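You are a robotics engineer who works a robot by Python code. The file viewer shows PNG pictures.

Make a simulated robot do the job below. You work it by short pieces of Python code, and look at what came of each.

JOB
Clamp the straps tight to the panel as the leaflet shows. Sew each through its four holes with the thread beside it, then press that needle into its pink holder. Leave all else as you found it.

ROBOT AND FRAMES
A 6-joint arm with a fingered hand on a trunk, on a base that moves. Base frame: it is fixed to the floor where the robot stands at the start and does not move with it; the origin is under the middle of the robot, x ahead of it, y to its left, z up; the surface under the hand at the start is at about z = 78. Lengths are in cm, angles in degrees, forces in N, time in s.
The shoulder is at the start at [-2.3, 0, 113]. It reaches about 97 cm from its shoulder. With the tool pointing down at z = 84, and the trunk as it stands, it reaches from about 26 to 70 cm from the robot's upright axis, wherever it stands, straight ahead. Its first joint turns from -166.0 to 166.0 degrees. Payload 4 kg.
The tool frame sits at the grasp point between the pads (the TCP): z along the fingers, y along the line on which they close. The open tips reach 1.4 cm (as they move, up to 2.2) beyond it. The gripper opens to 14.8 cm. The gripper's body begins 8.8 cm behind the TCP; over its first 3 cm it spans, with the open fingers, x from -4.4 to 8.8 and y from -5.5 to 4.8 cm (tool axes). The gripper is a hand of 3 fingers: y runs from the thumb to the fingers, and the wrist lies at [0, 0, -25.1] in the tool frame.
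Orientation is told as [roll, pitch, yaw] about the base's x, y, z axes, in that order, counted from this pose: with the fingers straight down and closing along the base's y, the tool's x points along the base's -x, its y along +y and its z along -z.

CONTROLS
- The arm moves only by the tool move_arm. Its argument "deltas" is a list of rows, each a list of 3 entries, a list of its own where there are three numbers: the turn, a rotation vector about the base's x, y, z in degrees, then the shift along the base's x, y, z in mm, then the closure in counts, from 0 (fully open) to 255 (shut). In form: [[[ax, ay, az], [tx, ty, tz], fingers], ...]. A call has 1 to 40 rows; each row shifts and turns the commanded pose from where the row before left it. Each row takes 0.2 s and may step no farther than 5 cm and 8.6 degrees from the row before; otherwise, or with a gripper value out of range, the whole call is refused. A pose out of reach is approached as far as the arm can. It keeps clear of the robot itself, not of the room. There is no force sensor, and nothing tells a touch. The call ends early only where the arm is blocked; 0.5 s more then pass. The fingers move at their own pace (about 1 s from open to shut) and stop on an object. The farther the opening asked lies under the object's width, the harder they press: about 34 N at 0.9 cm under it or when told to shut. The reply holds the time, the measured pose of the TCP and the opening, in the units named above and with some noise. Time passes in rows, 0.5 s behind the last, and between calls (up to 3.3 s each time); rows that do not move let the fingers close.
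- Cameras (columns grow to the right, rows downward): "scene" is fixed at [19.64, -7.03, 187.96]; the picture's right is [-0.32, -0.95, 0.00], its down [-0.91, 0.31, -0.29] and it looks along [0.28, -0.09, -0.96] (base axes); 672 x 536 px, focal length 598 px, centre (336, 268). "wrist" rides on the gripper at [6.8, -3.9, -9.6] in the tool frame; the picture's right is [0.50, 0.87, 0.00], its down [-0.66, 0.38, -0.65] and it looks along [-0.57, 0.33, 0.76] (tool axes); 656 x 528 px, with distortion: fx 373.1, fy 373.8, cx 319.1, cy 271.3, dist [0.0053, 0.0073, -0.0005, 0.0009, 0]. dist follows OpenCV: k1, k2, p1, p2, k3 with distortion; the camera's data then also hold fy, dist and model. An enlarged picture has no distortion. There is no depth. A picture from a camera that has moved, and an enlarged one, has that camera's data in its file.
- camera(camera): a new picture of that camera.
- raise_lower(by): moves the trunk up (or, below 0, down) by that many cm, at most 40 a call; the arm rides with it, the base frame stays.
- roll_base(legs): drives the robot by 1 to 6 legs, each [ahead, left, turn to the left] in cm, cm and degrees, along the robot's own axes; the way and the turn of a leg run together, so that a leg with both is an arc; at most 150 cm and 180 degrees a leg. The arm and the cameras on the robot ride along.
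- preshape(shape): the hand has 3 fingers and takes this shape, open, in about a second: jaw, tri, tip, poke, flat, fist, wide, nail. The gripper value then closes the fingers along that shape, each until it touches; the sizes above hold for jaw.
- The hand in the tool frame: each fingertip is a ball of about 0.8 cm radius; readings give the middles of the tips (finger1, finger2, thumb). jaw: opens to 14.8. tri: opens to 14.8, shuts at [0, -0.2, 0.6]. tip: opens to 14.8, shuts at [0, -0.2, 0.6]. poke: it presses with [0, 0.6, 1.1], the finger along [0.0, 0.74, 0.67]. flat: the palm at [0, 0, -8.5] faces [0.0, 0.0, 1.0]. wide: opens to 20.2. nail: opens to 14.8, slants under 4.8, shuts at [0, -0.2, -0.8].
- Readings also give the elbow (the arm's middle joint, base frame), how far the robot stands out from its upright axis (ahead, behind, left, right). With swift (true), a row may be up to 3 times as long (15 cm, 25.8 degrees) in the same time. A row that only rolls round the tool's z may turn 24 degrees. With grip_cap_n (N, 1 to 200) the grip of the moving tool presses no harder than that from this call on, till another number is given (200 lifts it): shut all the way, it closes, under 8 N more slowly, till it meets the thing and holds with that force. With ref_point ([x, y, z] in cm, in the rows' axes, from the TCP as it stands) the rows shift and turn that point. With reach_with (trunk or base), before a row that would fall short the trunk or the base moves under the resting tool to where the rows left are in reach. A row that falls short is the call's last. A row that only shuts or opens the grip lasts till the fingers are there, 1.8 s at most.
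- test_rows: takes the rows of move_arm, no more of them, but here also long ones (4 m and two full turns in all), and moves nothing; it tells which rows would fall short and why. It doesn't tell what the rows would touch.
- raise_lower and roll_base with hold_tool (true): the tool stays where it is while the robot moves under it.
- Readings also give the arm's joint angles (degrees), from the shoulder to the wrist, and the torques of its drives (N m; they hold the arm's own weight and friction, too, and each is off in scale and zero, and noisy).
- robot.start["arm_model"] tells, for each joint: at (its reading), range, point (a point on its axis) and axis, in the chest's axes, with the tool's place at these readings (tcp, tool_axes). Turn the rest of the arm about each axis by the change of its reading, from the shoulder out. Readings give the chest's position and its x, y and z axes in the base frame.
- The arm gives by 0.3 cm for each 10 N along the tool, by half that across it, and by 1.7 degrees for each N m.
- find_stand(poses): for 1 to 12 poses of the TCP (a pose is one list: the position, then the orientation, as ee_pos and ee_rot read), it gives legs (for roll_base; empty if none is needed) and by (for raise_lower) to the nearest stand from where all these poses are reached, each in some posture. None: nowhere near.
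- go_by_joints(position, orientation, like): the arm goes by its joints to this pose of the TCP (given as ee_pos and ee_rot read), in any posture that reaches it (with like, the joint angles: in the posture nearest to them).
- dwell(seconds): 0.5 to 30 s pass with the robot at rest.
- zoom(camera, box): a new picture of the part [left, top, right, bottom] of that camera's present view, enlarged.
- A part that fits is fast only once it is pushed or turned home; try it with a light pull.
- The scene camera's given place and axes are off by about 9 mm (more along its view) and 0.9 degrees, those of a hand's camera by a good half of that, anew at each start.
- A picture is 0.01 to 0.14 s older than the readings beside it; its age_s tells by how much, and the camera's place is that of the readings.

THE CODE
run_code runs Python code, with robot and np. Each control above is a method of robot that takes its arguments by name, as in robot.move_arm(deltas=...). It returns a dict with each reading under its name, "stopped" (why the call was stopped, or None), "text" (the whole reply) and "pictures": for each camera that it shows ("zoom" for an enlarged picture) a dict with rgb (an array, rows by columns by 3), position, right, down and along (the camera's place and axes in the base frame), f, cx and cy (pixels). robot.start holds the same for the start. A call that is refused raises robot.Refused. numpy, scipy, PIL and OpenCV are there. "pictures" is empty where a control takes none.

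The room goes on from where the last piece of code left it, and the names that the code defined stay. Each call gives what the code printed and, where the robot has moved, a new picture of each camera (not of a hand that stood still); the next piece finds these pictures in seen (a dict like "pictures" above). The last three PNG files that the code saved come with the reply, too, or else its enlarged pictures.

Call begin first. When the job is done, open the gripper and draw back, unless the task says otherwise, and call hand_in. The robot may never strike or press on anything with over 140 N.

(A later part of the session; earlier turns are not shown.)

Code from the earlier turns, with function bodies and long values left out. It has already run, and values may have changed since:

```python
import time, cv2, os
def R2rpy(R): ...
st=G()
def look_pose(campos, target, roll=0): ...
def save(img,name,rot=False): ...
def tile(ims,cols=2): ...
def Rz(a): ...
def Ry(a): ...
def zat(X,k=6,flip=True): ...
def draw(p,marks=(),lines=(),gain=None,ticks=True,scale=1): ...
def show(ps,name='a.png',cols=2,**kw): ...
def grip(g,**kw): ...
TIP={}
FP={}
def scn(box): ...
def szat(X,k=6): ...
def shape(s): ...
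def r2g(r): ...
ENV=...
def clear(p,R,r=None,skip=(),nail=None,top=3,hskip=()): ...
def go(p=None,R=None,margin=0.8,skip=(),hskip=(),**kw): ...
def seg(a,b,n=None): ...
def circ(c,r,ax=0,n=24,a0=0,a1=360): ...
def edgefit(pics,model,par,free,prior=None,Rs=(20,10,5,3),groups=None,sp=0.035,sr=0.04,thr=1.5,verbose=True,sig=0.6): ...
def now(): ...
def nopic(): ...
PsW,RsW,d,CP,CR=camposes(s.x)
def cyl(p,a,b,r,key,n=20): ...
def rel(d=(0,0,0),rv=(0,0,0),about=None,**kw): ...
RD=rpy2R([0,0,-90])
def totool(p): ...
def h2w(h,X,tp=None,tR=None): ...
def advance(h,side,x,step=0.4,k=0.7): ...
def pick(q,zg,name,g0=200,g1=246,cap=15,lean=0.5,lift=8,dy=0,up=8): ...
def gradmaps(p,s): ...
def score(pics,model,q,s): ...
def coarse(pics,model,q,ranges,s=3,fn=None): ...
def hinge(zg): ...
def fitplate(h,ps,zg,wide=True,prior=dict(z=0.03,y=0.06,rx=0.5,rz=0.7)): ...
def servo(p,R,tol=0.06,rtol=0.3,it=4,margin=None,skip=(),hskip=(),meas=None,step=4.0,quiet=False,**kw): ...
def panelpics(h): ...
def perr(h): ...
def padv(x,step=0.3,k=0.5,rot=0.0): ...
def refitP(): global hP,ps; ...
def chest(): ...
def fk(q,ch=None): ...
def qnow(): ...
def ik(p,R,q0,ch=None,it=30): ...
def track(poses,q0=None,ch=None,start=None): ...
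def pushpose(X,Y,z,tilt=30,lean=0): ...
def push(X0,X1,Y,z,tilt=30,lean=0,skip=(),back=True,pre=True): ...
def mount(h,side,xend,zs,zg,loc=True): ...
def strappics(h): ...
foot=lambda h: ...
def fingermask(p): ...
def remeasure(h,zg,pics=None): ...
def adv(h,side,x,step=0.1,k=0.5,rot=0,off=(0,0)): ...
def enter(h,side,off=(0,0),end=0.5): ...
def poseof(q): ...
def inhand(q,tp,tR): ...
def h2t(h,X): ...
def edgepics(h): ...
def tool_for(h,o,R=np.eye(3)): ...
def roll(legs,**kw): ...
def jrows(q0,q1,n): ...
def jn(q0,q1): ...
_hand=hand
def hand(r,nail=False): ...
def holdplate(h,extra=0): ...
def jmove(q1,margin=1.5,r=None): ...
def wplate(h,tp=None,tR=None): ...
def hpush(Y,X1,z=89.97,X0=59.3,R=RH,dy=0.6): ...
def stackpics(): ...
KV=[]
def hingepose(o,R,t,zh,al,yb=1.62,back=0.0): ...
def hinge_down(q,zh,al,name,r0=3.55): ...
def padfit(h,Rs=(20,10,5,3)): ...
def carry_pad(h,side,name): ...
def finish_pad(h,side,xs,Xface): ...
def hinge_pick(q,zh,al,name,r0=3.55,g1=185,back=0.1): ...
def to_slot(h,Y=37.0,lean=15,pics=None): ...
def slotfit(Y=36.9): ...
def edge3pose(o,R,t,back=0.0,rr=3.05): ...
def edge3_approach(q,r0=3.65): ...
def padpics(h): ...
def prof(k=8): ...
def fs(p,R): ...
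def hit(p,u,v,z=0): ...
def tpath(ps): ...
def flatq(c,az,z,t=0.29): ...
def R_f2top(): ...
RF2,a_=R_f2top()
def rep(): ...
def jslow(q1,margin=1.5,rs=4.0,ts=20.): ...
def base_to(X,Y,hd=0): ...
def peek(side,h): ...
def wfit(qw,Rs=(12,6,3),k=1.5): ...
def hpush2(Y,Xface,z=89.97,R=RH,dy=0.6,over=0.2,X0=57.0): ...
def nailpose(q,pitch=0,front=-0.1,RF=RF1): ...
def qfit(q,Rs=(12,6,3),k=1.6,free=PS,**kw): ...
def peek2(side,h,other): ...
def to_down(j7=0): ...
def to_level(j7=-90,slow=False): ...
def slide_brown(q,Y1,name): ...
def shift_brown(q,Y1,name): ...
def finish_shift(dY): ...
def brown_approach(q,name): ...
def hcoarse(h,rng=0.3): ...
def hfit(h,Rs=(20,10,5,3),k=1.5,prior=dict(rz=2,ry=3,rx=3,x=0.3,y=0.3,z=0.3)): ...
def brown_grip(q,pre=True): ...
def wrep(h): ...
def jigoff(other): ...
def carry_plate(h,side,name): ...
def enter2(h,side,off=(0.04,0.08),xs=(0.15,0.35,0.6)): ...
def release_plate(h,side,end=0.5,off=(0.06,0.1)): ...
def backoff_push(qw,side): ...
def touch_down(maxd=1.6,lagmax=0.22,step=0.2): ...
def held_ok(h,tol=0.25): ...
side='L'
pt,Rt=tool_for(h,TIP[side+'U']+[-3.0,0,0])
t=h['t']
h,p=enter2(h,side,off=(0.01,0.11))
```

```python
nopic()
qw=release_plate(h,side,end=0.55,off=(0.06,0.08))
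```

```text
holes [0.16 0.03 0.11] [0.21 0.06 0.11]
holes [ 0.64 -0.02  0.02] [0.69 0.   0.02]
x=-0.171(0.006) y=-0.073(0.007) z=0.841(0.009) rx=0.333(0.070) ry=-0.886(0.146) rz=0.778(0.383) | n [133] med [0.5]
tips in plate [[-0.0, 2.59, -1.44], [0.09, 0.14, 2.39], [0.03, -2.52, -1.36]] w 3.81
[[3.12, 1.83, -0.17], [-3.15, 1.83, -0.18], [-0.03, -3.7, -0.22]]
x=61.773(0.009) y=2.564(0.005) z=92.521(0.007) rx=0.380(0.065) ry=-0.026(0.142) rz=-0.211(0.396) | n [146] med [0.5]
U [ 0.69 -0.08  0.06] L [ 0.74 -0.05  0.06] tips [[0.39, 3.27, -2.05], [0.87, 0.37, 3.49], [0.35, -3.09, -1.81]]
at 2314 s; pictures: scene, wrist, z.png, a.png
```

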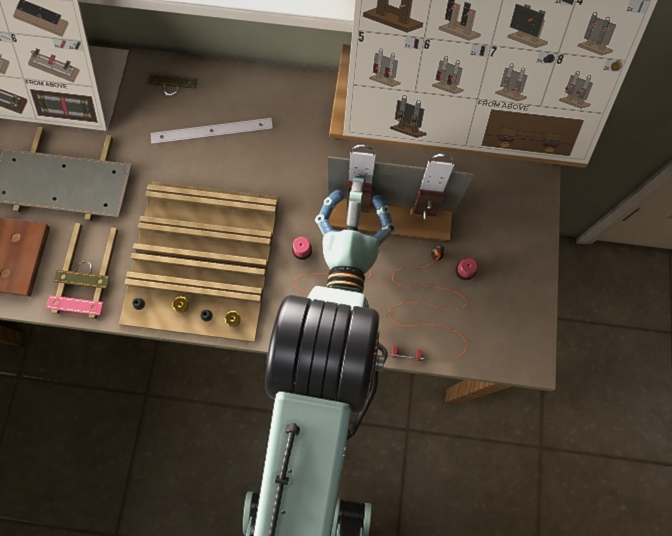

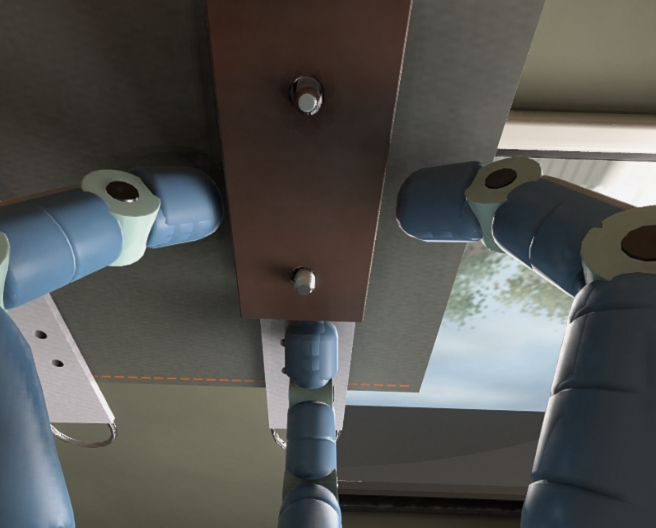

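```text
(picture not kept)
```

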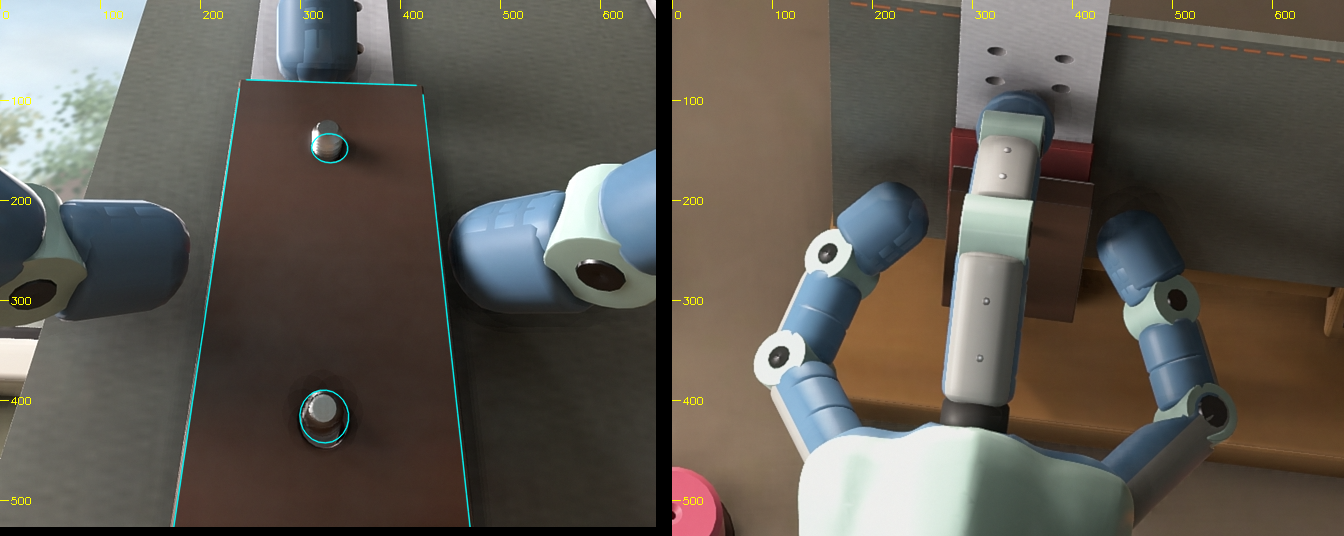

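```python
nopic()
def backoff_push(qw,side,idx=(0,2)):
    o,R=poseof(qw); T=(st.tp+st.tips@st.tR.T-o)@R; dy=-(T[idx[0],1]+T[idx[1],1])/2
    rel([-0.2,dy,0],step=0.2); now(); rel([-0.7,0,0],step=0.25); now(); qw2,p=wfit(qw); assert poseof(qw2)[0][0]>poseof(qw)[0][0]-0.2
    rel([-0.8,0,0],step=0.25); now(); qw2,p=wfit(qw); assert poseof(qw2)[0][0]>poseof(qw)[0][0]-0.2
    rel([-4.0,0,0],step=1); shape('jaw'); grip(244)
    hpush2(TIP[side+'U'][1],62.5,over=0.25)
    Y=TIP[side+'U'][1]; ENV['B'+side]=(np.array([62.4,Y-2.05,85.6]),np.array([63.25,Y+2.05,94.3]))
backoff_push(qw,'L'); show([szat(TIP['LU']+[2,0,1],6),szat(TIP['RU']+[2,0,1],6)])
```

```text
x=61.801(0.011) y=2.625(0.006) z=92.555(0.009) rx=0.299(0.074) ry=-0.536(0.170) rz=-0.245(0.441) | n [151] med [0.4]
U [ 0.72 -0.02  0.09] L [0.81 0.   0.09] tips [[-0.61, 3.14, -1.9], [-0.09, 0.24, 3.63], [-0.64, -3.22, -1.67]]
x=61.863(0.012) y=2.617(0.005) z=92.562(0.009) rx=0.570(0.068) ry=-0.784(0.199) rz=-0.374(0.492) | n [150] med [0.3]
U [ 0.78 -0.03  0.1 ] L [0.9  0.02 0.1 ] tips [[-1.45, 3.17, -1.91], [-0.9, 0.29, 3.63], [-1.46, -3.19, -1.65]]
[60.49  3.2  89.91] [60.54  2.79 89.66] [ 0.4 -1.5  0.4 -0.2  0.1  0.   0. ]
[60.77  3.18 89.97] lag -0.09 [ 0.1 -1.5  0.2 -0.3  0.   0.  -0.1] [0.58 0.6  0.62]
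[60.9   3.18 90.  ] lag -0.02 [ 0.1 -1.4  0.3 -1.  -0.1  0.1 -0. ] [0.58 0.6  0.51]
[61.    3.06 89.96] lag 0.08 [ 0.3 -2.4  0.6 -1.8  0.1  0.1 -0. ] [0.41 0.5  0.52]
[60.9   3.05 90.  ] lag 0.38 [-0.  -4.1 -0.2 -3.4  0.1  0.  -0. ] [0.59 0.58 0.58]
[60.87  3.1  90.  ] lag 0.61 [ 0.3 -4.5  0.5 -4.4  0.1  0.3 -0. ] [0.59 0.58 0.58]
at 2346 s; pictures: scene, wrist, z.png, a.png
```

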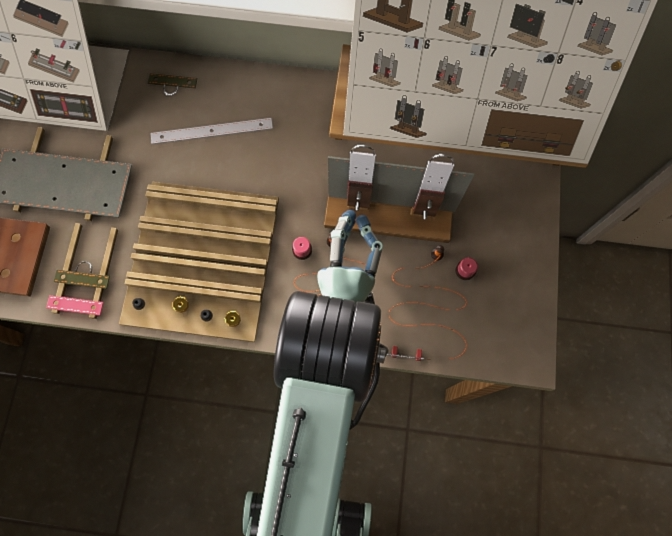

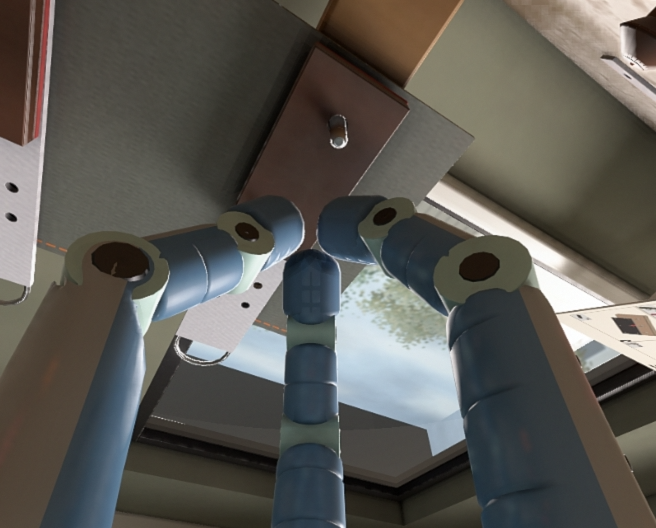

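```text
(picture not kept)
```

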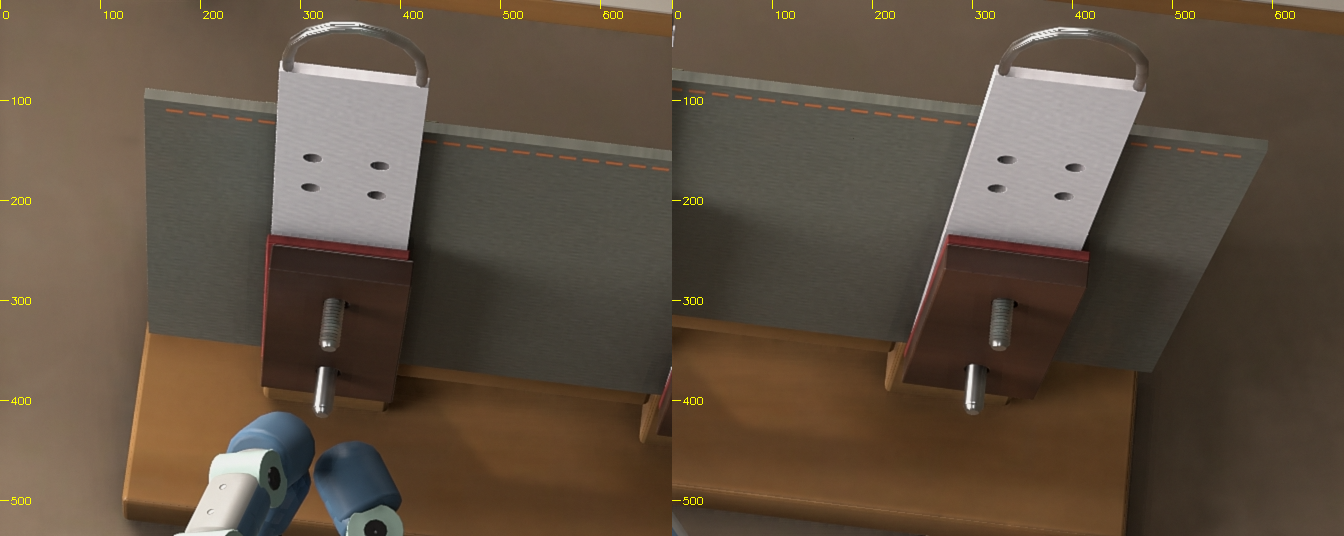

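```python
nopic()
def camview(c,R,**kw):
    p=np.array(c,float)-R@CP; go(p,R,quiet=True,**kw); servo(p,R,tol=0.1,rtol=1,it=2,quiet=True)
Rv=Ry(14)@RF2
def holes(side): 
    Y=TIP[side+'U'][1]; return [np.array([63.52,Y+dy,z]) for z in(99.22,97.42) for dy in(0.9,-0.9)]
go([54,3,100],quiet=True); HP={}
for side in 'LR':
    Y=TIP[side+'U'][1]; camview([48.5,Y,98.32],Rv,margin=1.0); HP[side]=zat([63.52,Y,98.32],6); print(HP[side]['position'])
save(tile([draw(HP[s],gain=1.0) for s in 'LR']),'a.png')
```

```text
[48.529  2.553 98.316]
[48.448 -9.36  98.434]
at 2359 s; pictures: scene, wrist, z.png, a.png
```

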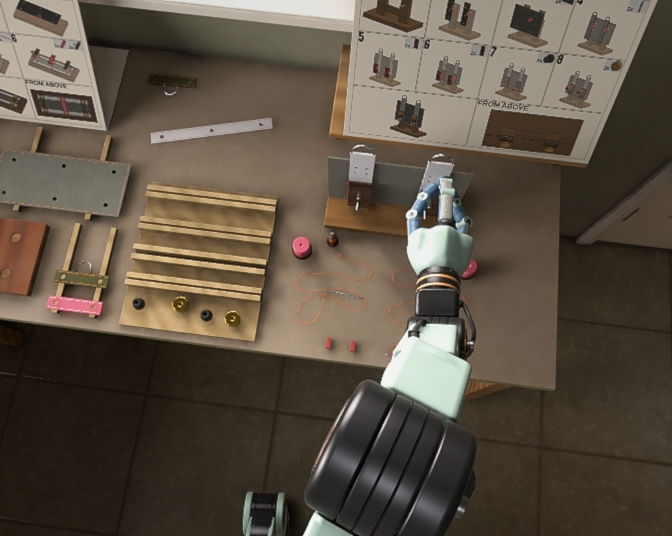

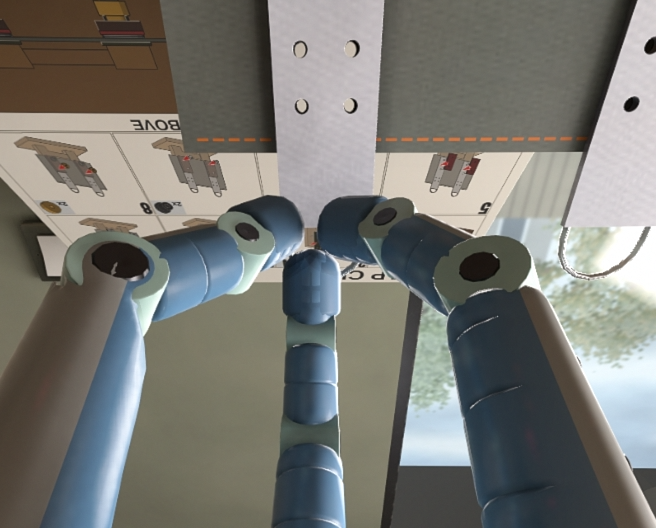

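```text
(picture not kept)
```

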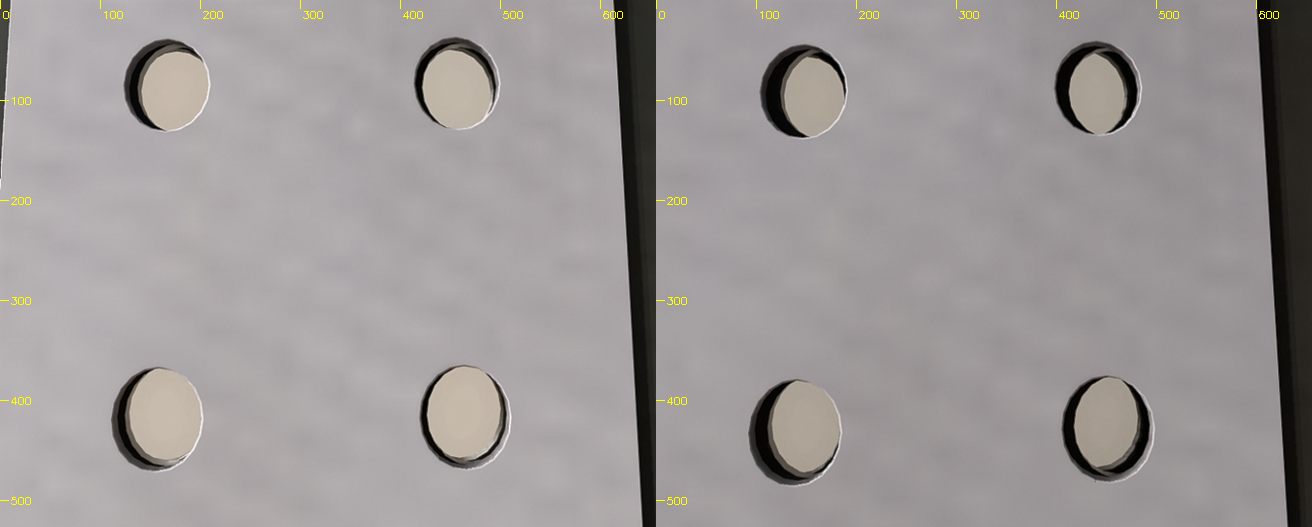

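```python
nopic()
go([52,22,106],quiet=True); s0=scn([280,255,392,345]); robot.dwell(seconds=5); s1=scn([280,255,392,345]); s2=scn([370,310,482,400]); s3=scn([380,50,620,170])
show([s0,s1,s2,s3])
```

```text
at 2370 s; pictures: scene, wrist, z.png, a.png
```

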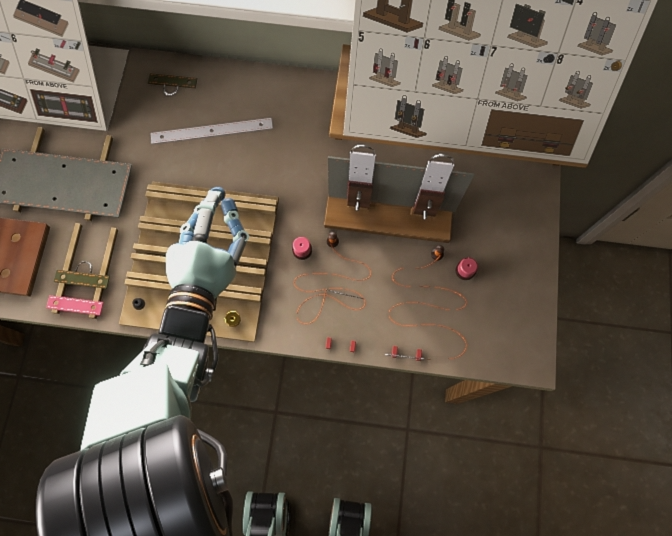

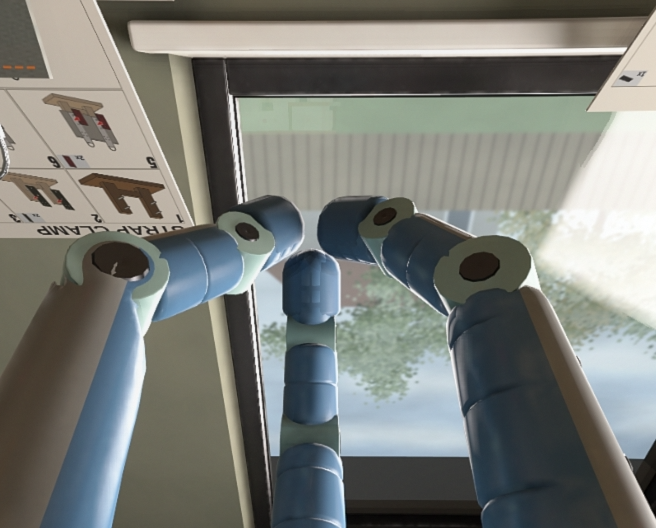

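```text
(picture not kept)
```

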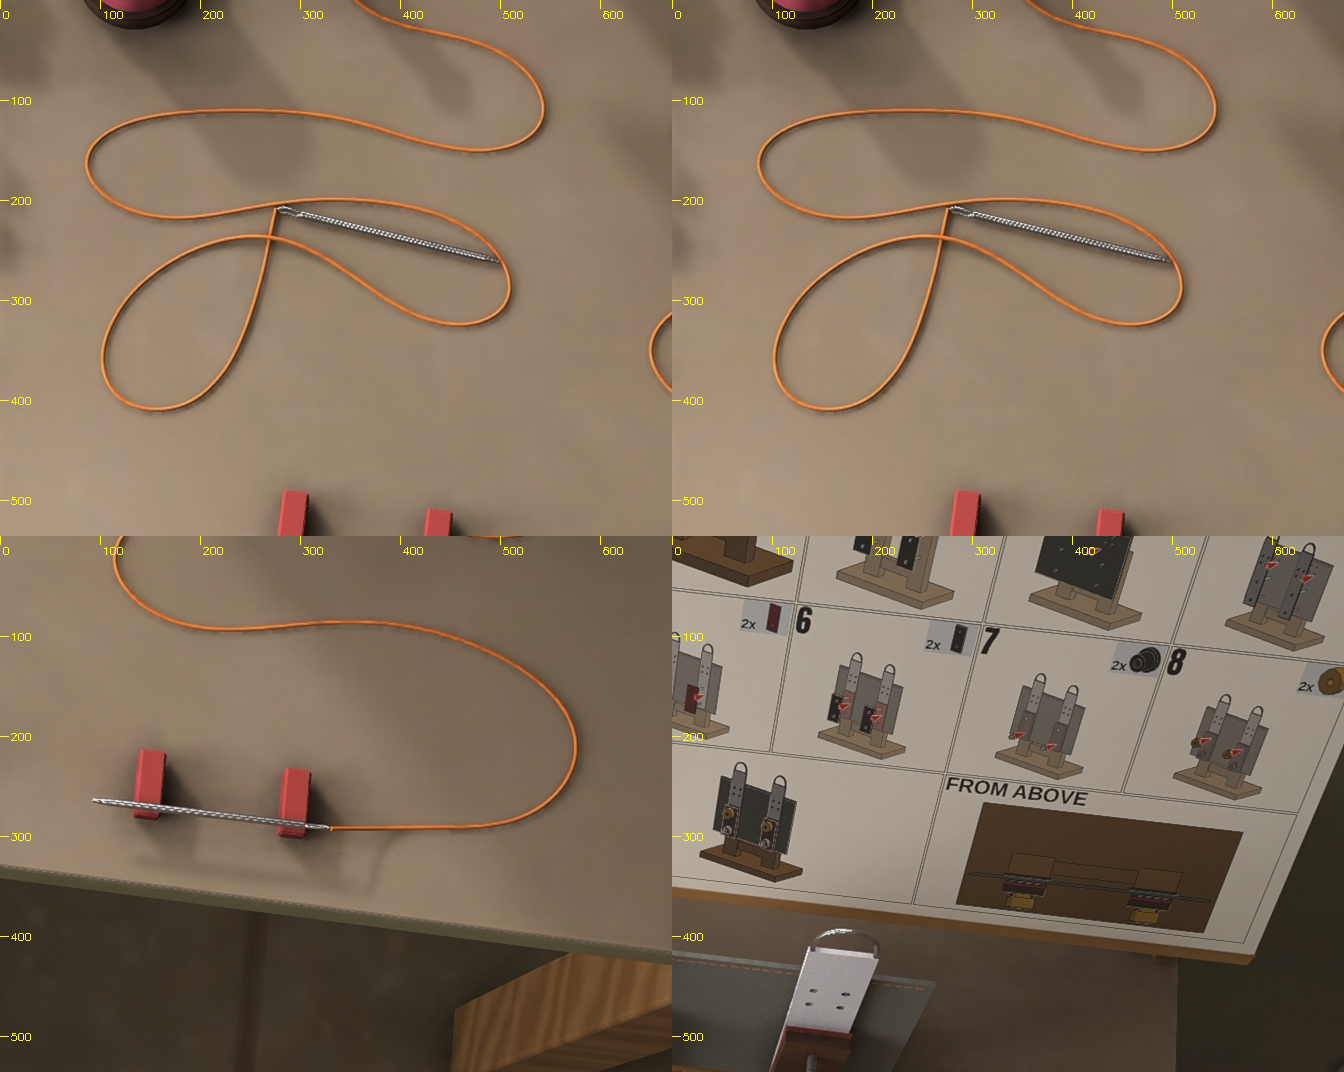

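```python
nopic()
to_down(0); grip(190)
print({k:v.round(2) for k,v in FP.items()})
CV=[]
for c,t in [([33,14,90],[40.5,25,79.3]),([30,26,85.5],[40.5,25,79.3]),([38,21,92],[40.5,25,79.3])]:
    try:
        pp,RR=look_pose(np.array(c,float),t,180); print(pp.round(1),R2rpy(RR),clear(pp,RR,top=2))
    except Exception as e: print(e)
save(tile([draw(KV[i][k]) for k in('C2','N2') for i in range(len(KV))],3),'a.png')
```

```text
t 2375.9 W [ 54.56   7.17 104.47] [ 78.7 -72.3 -77.2] w 0.67 J [0, 32, 134, 0, -80, -73]
t 2378.9 W [ 43.27   6.54 105.13] [ 15.  -11.2 -53. ] w 0.67 J [0, 5, 119, 0, 30, -36]
t 2380.7 W [ 36.36   6.94 101.32] [  0.8   0.2 -87.9] w 0.67 J [0, 8, 119, 0, 44, 0]
{'G1c0': array([56.61, 42.38, 93.05]), 'G1c1': array([56.65, 37.88, 93.04]), 'G1TL': array([56.46, 40.99, 92.02]), 'G1TR': array([56.46, 39.17, 92.06]), 'G1BL': array([56.46, 41.05, 90.09]), 'G1BR': array([56.45, 39.19, 90.19]), 'G1S': array([56.33, 40.14, 85.1 ]), 'G2c0': array([55.95, 36.08, 93.03]), 'G2c1': array([56.02, 31.5 , 92.98]), 'G2TL': array([55.82, 34.67, 92.02]), 'G2TR': array([55.85, 32.86, 91.97]), 'G2BL': array([55.76, 34.66, 90.44]), 'G2BR': array([55.8 , 32.87, 90.38]), 'G2S': array([55.97, 33.89, 85.03]), 'S1c0': array([56.73, 29.35, 96.54]), 'S1c1': array([56.72, 25.65, 96.48]), 'S1TL': array([56.51, 28.4 , 91.97]), 'S1TR': array([56.51, 26.59, 91.96]), 'S1BL': array([56.41, 28.35, 90.2 ]), 'S1BR': array([56.46, 26.57, 90.16]), 'S1S': array([56.31, 27.46, 85.15]), 'S1ring': array([56.26, 27.73, 99.86]), 'S2c0': array([56.74, 22.95, 96.53]), 'S2c1': array([56.7 , 19.32, 96.57]), 'S2TL': array([56.53, 22.05, 91.92]), 'S2TR': array([56.53, 20.26, 91.95]), 'S2BL': array([56.48, 22.06, 90.08]), 'S2BR': array([56.52, 20.25, 90.14]), 'S2S': array([56.47, 21.13, 84.92]), 'Pc0': array([63.09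, 42.09, 94.03]), 'Pc1': array([63.12, 19.06, 94.  ]), 'PLTL': array([63.07, 37.49, 92.37]), 'PLTR': array([63.08, 35.64, 92.39]), 'PLBL': array([62.93, 37.5 , 90.7 ]), 'PLBR': array([62.94, 35.68, 90.68]), 'PLS': array([62.78, 36.55, 85.72]), 'PRTR': array([62.9 , 23.69, 92.51]), 'PRBL': array([62.85, 25.51, 90.75]), 'PRBR': array([62.88, 23.68, 90.69]), 'R1h': array([45.12, 40.12, 85.21]), 'R2h': array([45.07, 33.78, 85.66]), 'R1c0': array([45.14, 42.04, 87.13]), 'R1c1': array([45.04, 38.08, 87.41]), 'R2c0': array([45.17, 35.79, 86.93]), 'R2c1': array([45.21, 31.87, 87.25]), 'B1h': array([50.14, 27.52, 85.44]), 'B2h': array([50.12, 21.22, 85.58]), 'B1c0': array([50.27, 29.45, 87.02]), 'B1c1': array([50.23, 25.55, 87.19]), 'B1c1b': array([50.83, 25.5 , 87.19]), 'B2c0': array([50.36, 23.07, 86.82]), 'B2c1': array([50.24, 19.21, 87.14]), 'C1': array([41.05, 40.19, 79.95]), 'N1': array([41.77, 32.33, 80.1 ]), 'C2': array([40.56, 27.52, 80.02]), 'N2': array([40.37, 22.44, 80.14]), 'FL': array([37.05, 42.96, 78.81]), 'FR': array([37.06, 18.09, 78.48]), 'rail1L': array([44.45, 43.04, 80.53]), 'rail1R': array([44.57, 18.11, 80.4 ]), 'rail3R': array([55.52, 18.27, 80.64]), 'holdL': array([55.46, 12.08, 81.29]), 'spoolL': array([58.02,  6.48, 81.06])}
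[38.3 21.8 82. ] [ 5.262 -8.972 25.232] [(0.68, 'N2', 'f2tip'), (1.56, 'rack', 'thtip')]
[40.5 25.  78.9] [  9.655 -16.128 -36.878] [(-1.18, 'rack', 'f12'), (-0.86, 'table', 'thtip')]
[40.1 24.4 80.3] [-10.567  17.603  26.282] [(-1.05, 'N2', 'thtip'), (-0.91, 'C2', 'f22')]
at 2382 s; pictures: scene, wrist, z.png, a.png
```

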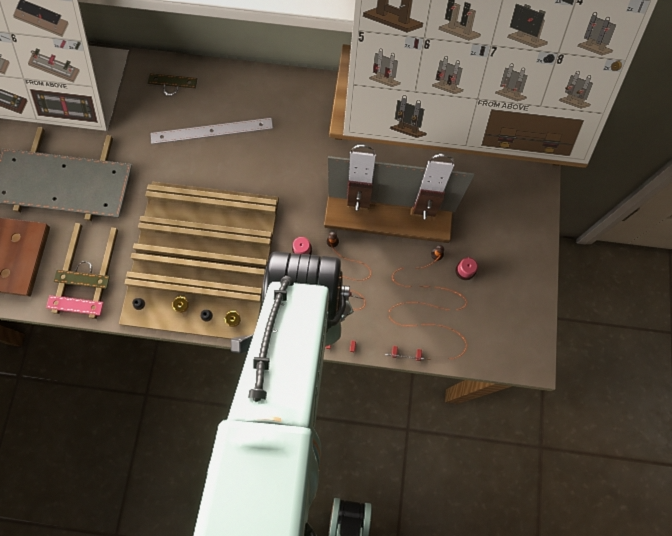

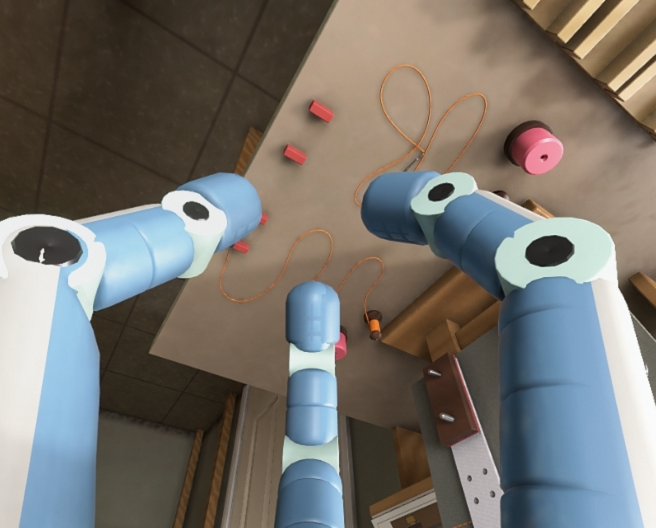

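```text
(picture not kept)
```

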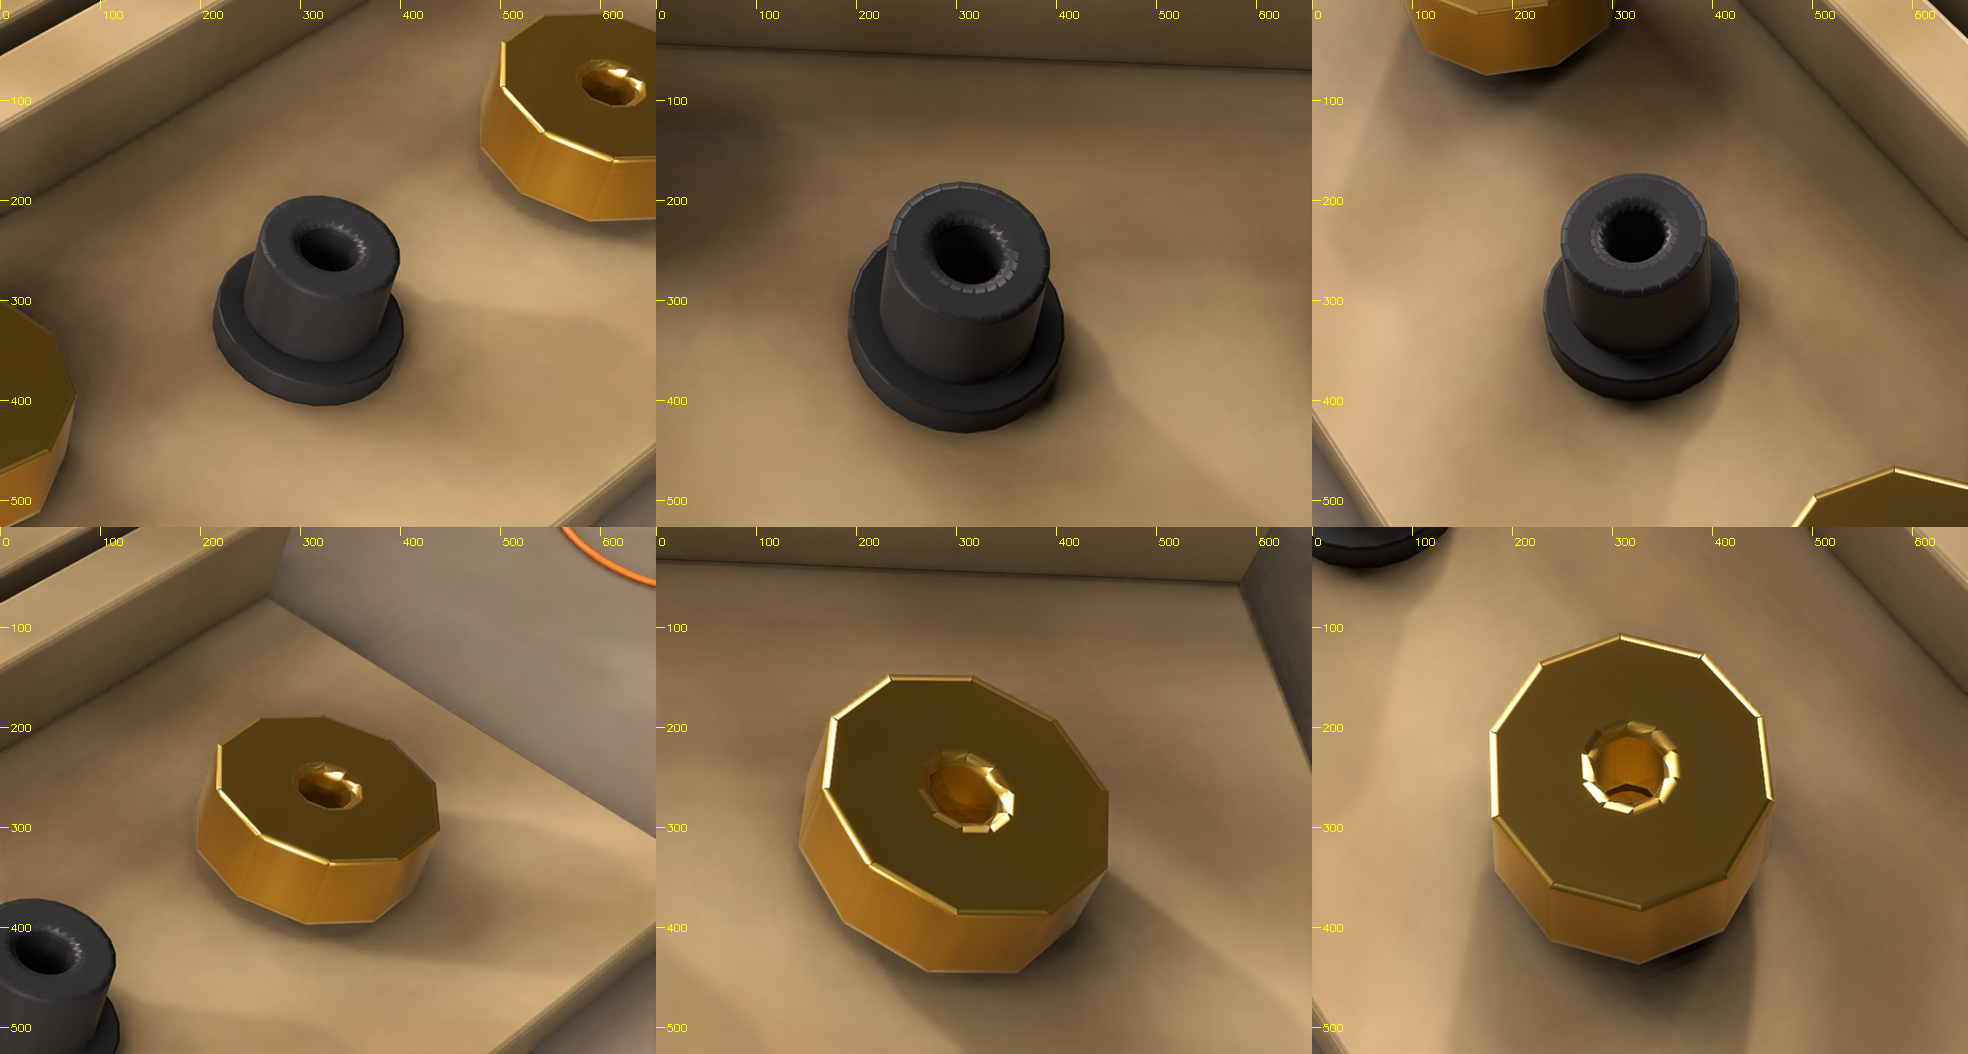

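```python
nopic()
def _az(q,p):
    o,R=poseof(q); c=p.setdefault('_c',{}).setdefault(q['id'],{})
    if 'az' not in c: v=R.T@(p['position']-o); c['az']=np.degrees(np.arctan2(v[1],v[0]))
    return o,R,c['az']
def caplines(q,p):
    o,R,a=_az(q,p); L=[circ([0,0,0],q['r1'],2,50),circ([0,0,-0.03],q['rh'],2,24)]
    if q.get('full',1): L+=[circ([0,0,-q['h']+q['tf']],q['r2'],2,40,a-115,a+115),circ([0,0,-q['h']],q['r2'],2,36,a-85,a+85),circ([0,0,-q['h']+q['tf']],q['r1'],2,24,a-75,a+75)]
    L=[l@R.T+o for l in L]
    return L+cyl(p,o+R@[0,0,-0.1],o+R@[0,0,-q['h']+q['tf']],q['r1'],'c',12)
def nutlines(q,p):
    o,R,a=_az(q,p); L=[circ([0,0,0],q['rh'],2,24)]; c=p['_c'][q['id']]
    V=lambda k,z:np.array([q['r']*np.cos(np.radians(36*k)),q['r']*np.sin(np.radians(36*k)),z])
    for k in range(10):
        L.append(seg(V(k,0),V(k+1,0),7))
        if np.cos(np.radians(36*k+18-a))>0.3: L.append(seg(V(k,-q['h']),V(k+1,-q['h']),7))
    return [l@R.T+o for l in L]
qC={}; qN={}; ims=[]
for k in('C1','C2'):
    ps=[KV[i][k] for i in range(3)]; q=dict(id=k+'a',x=FP[k][0],y=FP[k][1],z=80.3,rx=0,ry=0,rz=0,r1=0.72,r2=1.0,rh=0.33,h=1.5,tf=0.35)
    q=coarse(ps,caplines,q,dict(x=np.arange(-.3,.31,.1),y=np.arange(-.3,.31,.1),z=np.arange(-.3,.31,.1)))
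    qC[k]=edgefit(ps,caplines,q,['x','y','z','r1','r2','rh','h','tf'],groups=[0,1,2],Rs=(15,10,5,3),thr=0.6); 
ims+=[draw(p,lines=caplines(qC['C2'],p)) if 0 else draw(dict(p),lines=[l+0 for l in caplines(qC['C2'],p)],gain=1.6) for p in ps]
for k in('N1','N2'):
    ps=[KV[i][k] for i in range(3)]; best=None
    for rz in range(0,36,6):
        q=dict(id=k+'a%d'%rz,x=FP[k][0],y=FP[k][1],z=80.3,rx=0,ry=0,rz=rz,r=1.27,rh=0.42,h=1.0)
        q=coarse(ps,nutlines,q,dict(x=np.arange(-.2,.21,.1),y=np.arange(-.2,.21,.1),z=np.arange(-.2,.21,.1))); sc=score(ps,nutlines,q,3)
        if best is None or sc>best[0]: best=(sc,q)
    qN[k]=edgefit(ps,nutlines,best[1],['x','y','z','rz','r','rh','h'],groups=[0,1,2],Rs=(15,10,5,3))
ims+=[draw(p,lines=nutlines(qN['N2'],p)) for p in ps]
save(tile(ims,3),'a.png')
```

```text
x=41.027(0.031) y=40.255(0.029) z=80.415(0.045) r1=0.794(0.002) r2=1.085(0.003) rh=0.355(0.002) h=1.585(0.006) tf=0.422(0.005) | n [198, 198, 198] med [0.5, 0.4, 0.3]
x=40.532(0.029) y=27.659(0.024) z=80.399(0.043) r1=0.797(0.002) r2=1.087(0.003) rh=0.340(0.002) h=1.570(0.006) tf=0.434(0.005) | n [198, 198, 198] med [0.6, 0.5, 0.5]
x=41.716(0.031) y=32.494(0.024) z=80.340(0.044) rz=9.450(0.259) r=1.327(0.003) rh=0.390(0.003) h=1.202(0.006) | n [119, 117, 127] med [0.3, 1.0, 0.5]
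x=40.340(0.029) y=22.625(0.026) z=80.263(0.044) rz=20.124(0.217) r=1.363(0.003) rh=0.365(0.003) h=1.111(0.005) | n [122, 120, 121] med [0.4, 0.6, 0.6]
at 2382 s; pictures: z.png, a.png
```

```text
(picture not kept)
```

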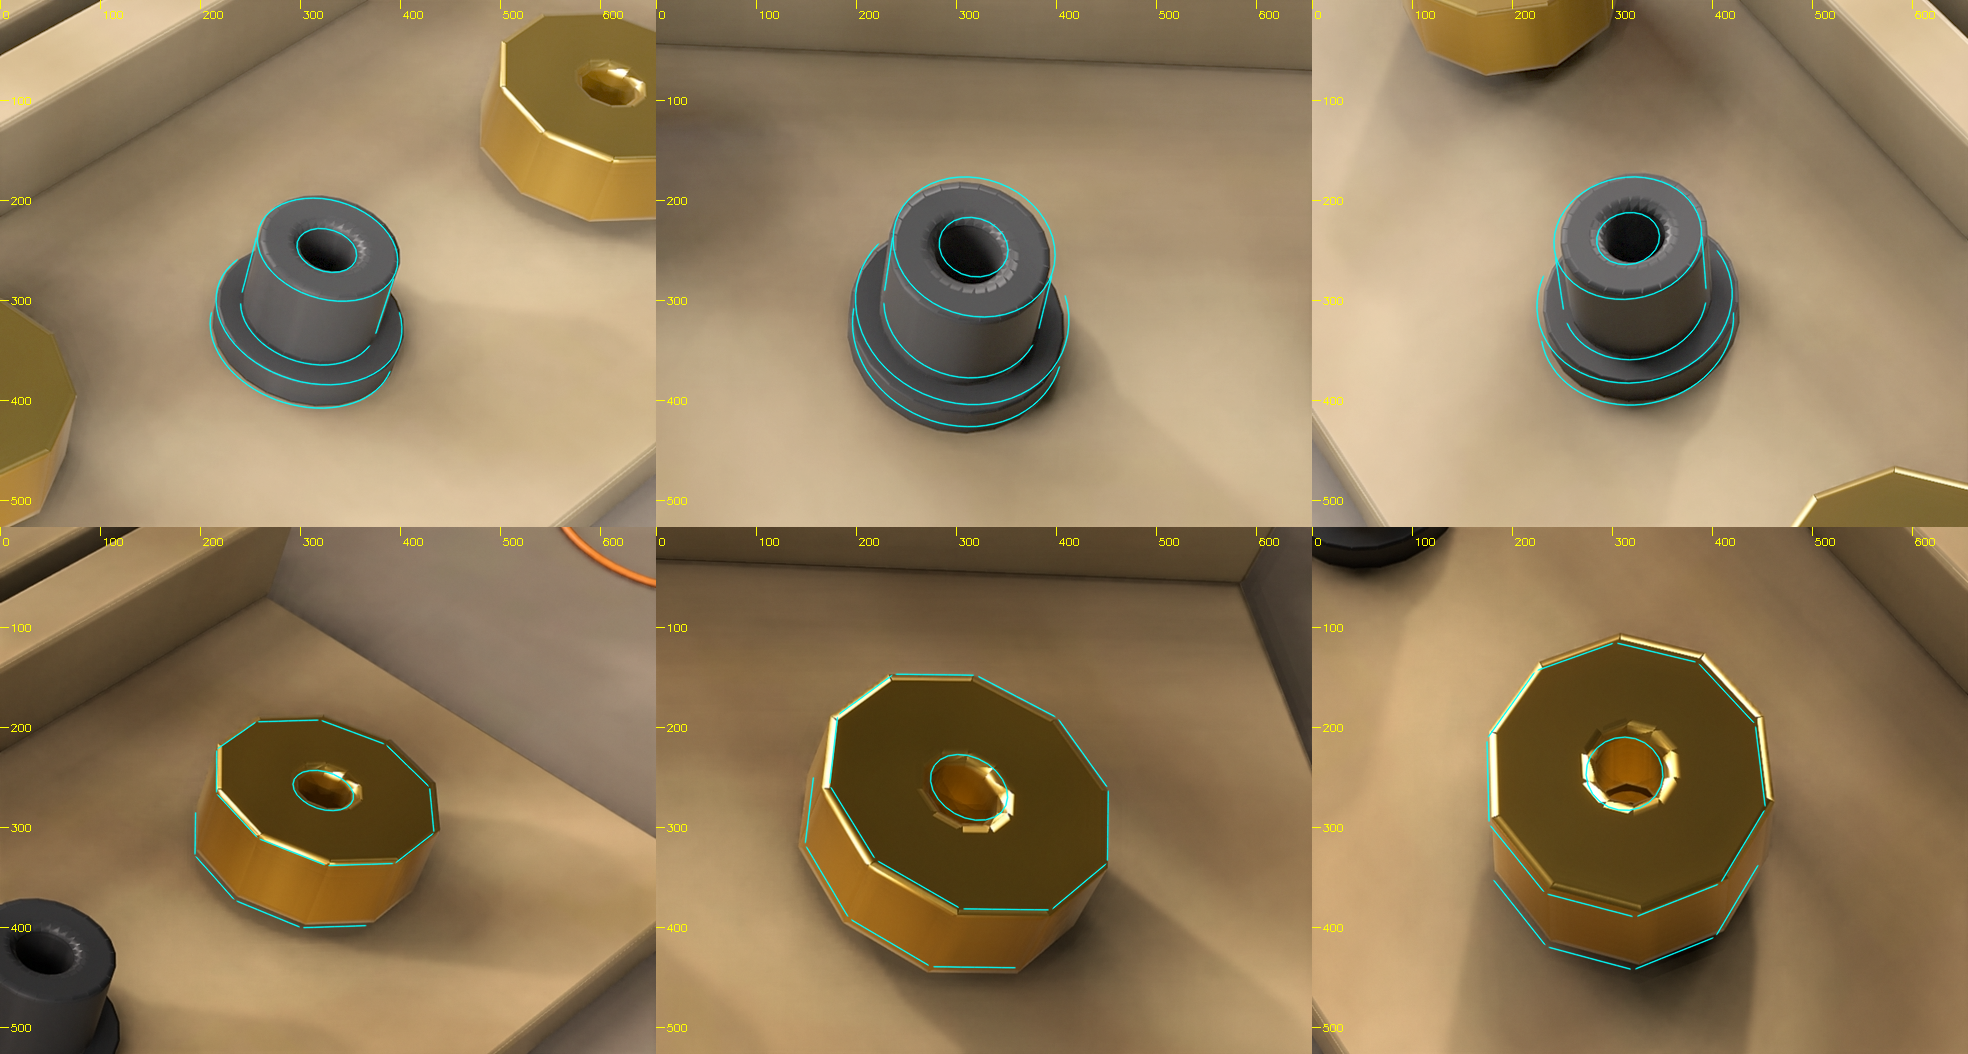

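```python
nopic()
_hand0=_hand
def _hand(r,nail=False):
    H,N=_hand0(r,nail); P=[]
    for nm,a in(('f1',30),('f2',150),('th',270)):
        c,s=np.cos(np.radians(a)),np.sin(np.radians(a))
        for rr,z,ra in ([(r+0.2,-0.5,0.9),(r+1.0,-0.8,0.98)] if nail else [(r+0.2,0.62,0.93),(r+0.72,-0.45,0.98)]): P.append([rr*c,rr*s,z,ra]); N=N+[nm+'tip']
    return np.r_[H,P],N
for k in qC: qC[k].update(r1=0.8,r2=1.09,h=1.58,tf=0.42,rh=0.345,z=80.4)
def yawscan(p,r,skip,ys=range(-120,61,15)):
    return [(y,clear(p,Rz(y)@RD,r,skip=skip,top=1)[0][:2]) for y in ys]
for k in('C1','C2'): print(k,yawscan([qC[k]['x'],qC[k]['y'],80.55],1.95,(k,'rack','table')))
def cap_hover(k,yaw):
    q=qC[k]; Rt=Rz(yaw)@RD; pt=np.array([q['x'],q['y'],80.55]); grip(r2g(2.0))
    go(pt+[0,0,10],Rt,quiet=True); servo(pt+[0,0,2.3],Rt,tol=0.08,it=3,step=2)
    p=fingermask(zat(poseof(q)[0]-[0,0,0.8],5)); q=edgefit([p],caplines,dict(q,id='c%f'%time.time()),['x','y','z'],Rs=(25,12,5,3),thr=0.6,prior=dict(z=0.05))
    save(draw(p,lines=caplines(q,p),gain=1.4),'a.png'); print(st.tips.tolist()); return q,Rt
q,Rt=cap_hover('C1',0)
```

```text
C1 [(-120, (0.9, 'rails')), (-105, (0.37, 'rails')), (-90, (-0.03, 'rails')), (-75, (-0.26, 'rails')), (-60, (-0.34, 'rails')), (-45, (-0.26, 'rails')), (-30, (-0.03, 'rails')), (-15, (0.37, 'rails')), (0, (0.9, 'rails')), (15, (0.37, 'rails')), (30, (-0.03, 'rails')), (45, (-0.26, 'rails')), (60, (-0.34, 'rails'))]
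C2 [(-120, (0.21, 'N1')), (-105, (-0.02, 'N1')), (-90, (-0.09, 'N1')), (-75, (0.17, 'N1')), (-60, (0.1, 'rails')), (-45, (0.18, 'rails')), (-30, (0.38, 'N2')), (-15, (0.47, 'N2')), (0, (0.21, 'N1')), (15, (-0.02, 'N1')), (30, (-0.09, 'N1')), (45, (0.17, 'N1')), (60, (0.1, 'rails'))]
servo 3 at [41.08 40.29 82.93] err [-0.05 -0.04 -0.08] [ 0.09 -0.01  0.49] w 2.4
x=41.093(0.003) y=40.207(0.006) z=80.377(0.012) | n [197] med [0.5]
[[1.7, 1.03, 0.6], [-1.74, 1.01, 0.54], [-0.03, -2.03, 0.63]]
at 2395 s; pictures: scene, wrist, z.png, a.png
```

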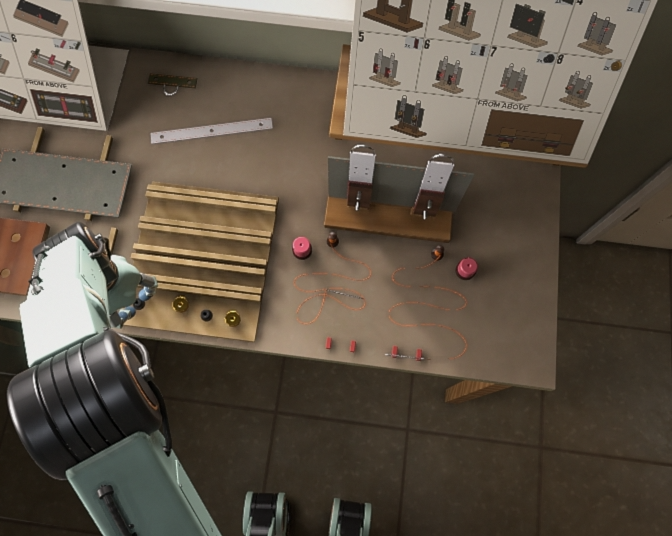

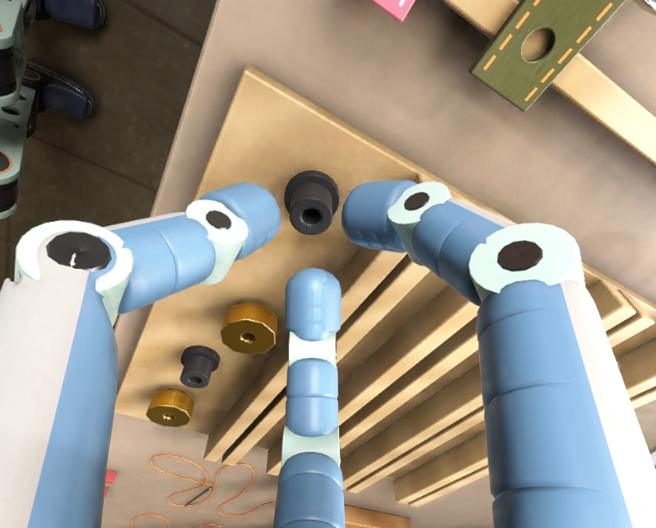

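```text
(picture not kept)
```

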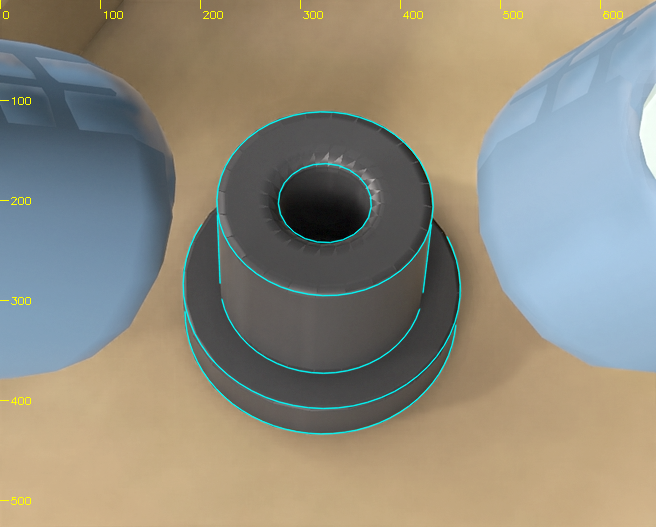

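```python
nopic()
PS5=['x','y','z','rx','ry']
def capfit(h,Rs=(15,8,4,3),prior=dict(z=0.2,rx=4,ry=4)):
    p=fingermask(totool(zat(h2w(h,[0,0,-0.7]),5))); h=edgefit([p],caplines,dict(h,id='c%f'%time.time()),PS5,Rs=Rs,thr=0.6,prior=prior)
    print('top',h2t(h,[0,0,0]).round(2),'bottom',h2t(h,[0,0,-h['h']]).round(2),'tips',st.tips.tolist()); return h,p
def cap_pick(q,Rt,k):
    pt=np.array([q['x'],q['y'],q['z']+0.2]); servo(pt+[0,0,1.3],Rt,tol=0.06,it=2,step=0.5); servo(pt,Rt,tol=0.06,it=3,step=0.4)
    grip(240,grip_cap_n=10); robot.dwell(seconds=0.7); now(); h=inhand(q,st.tp,st.tR); h,p=capfit(h)
    rel([0,0,3],step=0.6); now(); h,p=capfit(h); save(draw(p,lines=caplines(h,p),gain=1.4),'a.png'); ENV.pop(k); return h
h=cap_pick(q,Rt,'C1')
```

```text
servo 2 at [41.03 40.21 81.93] err [ 0.06 -0.   -0.05] [-0.17 -0.01  0.15] w 2.4
servo 3 at [41.13 40.27 80.57] err [-0.04 -0.07  0.  ] [ 0.24  0.   -0.26] w 2.4
x=-0.022(0.008) y=0.064(0.013) z=-0.031(0.021) rx=5.666(0.278) ry=-5.752(0.335) | n [72] med [0.8]
top [ 0.06 -0.02  0.03] bottom [0.23 0.14 1.59] tips [[1.11, 0.76, 0.47], [-1.11, 0.62, 0.48], [0.03, -1.23, 0.52]]
x=0.015(0.008) y=0.165(0.014) z=0.093(0.022) rx=3.781(0.330) ry=-2.763(0.390) | n [66] med [0.7]
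top [ 0.17  0.01 -0.09] bottom [0.28 0.09 1.48] tips [[1.11, 0.76, 0.47], [-1.04, 0.68, 0.5], [0.03, -1.23, 0.52]]
at 2412 s; pictures: scene, wrist, z.png, a.png
```

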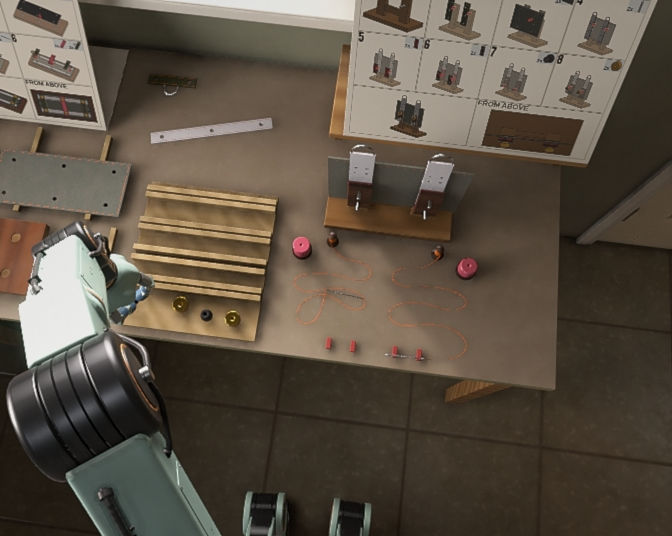

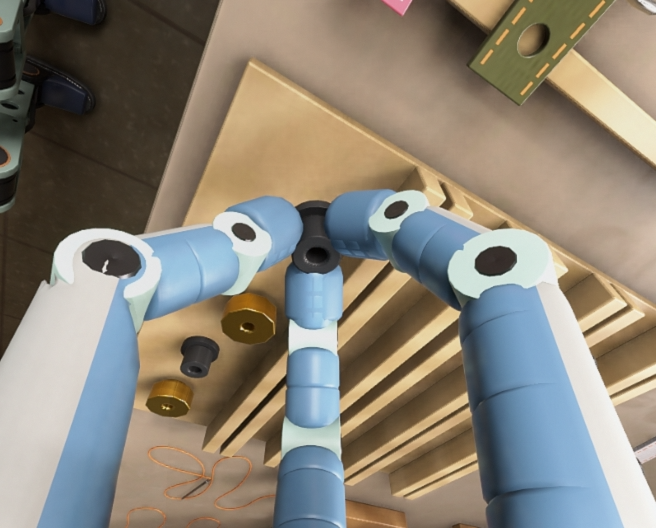

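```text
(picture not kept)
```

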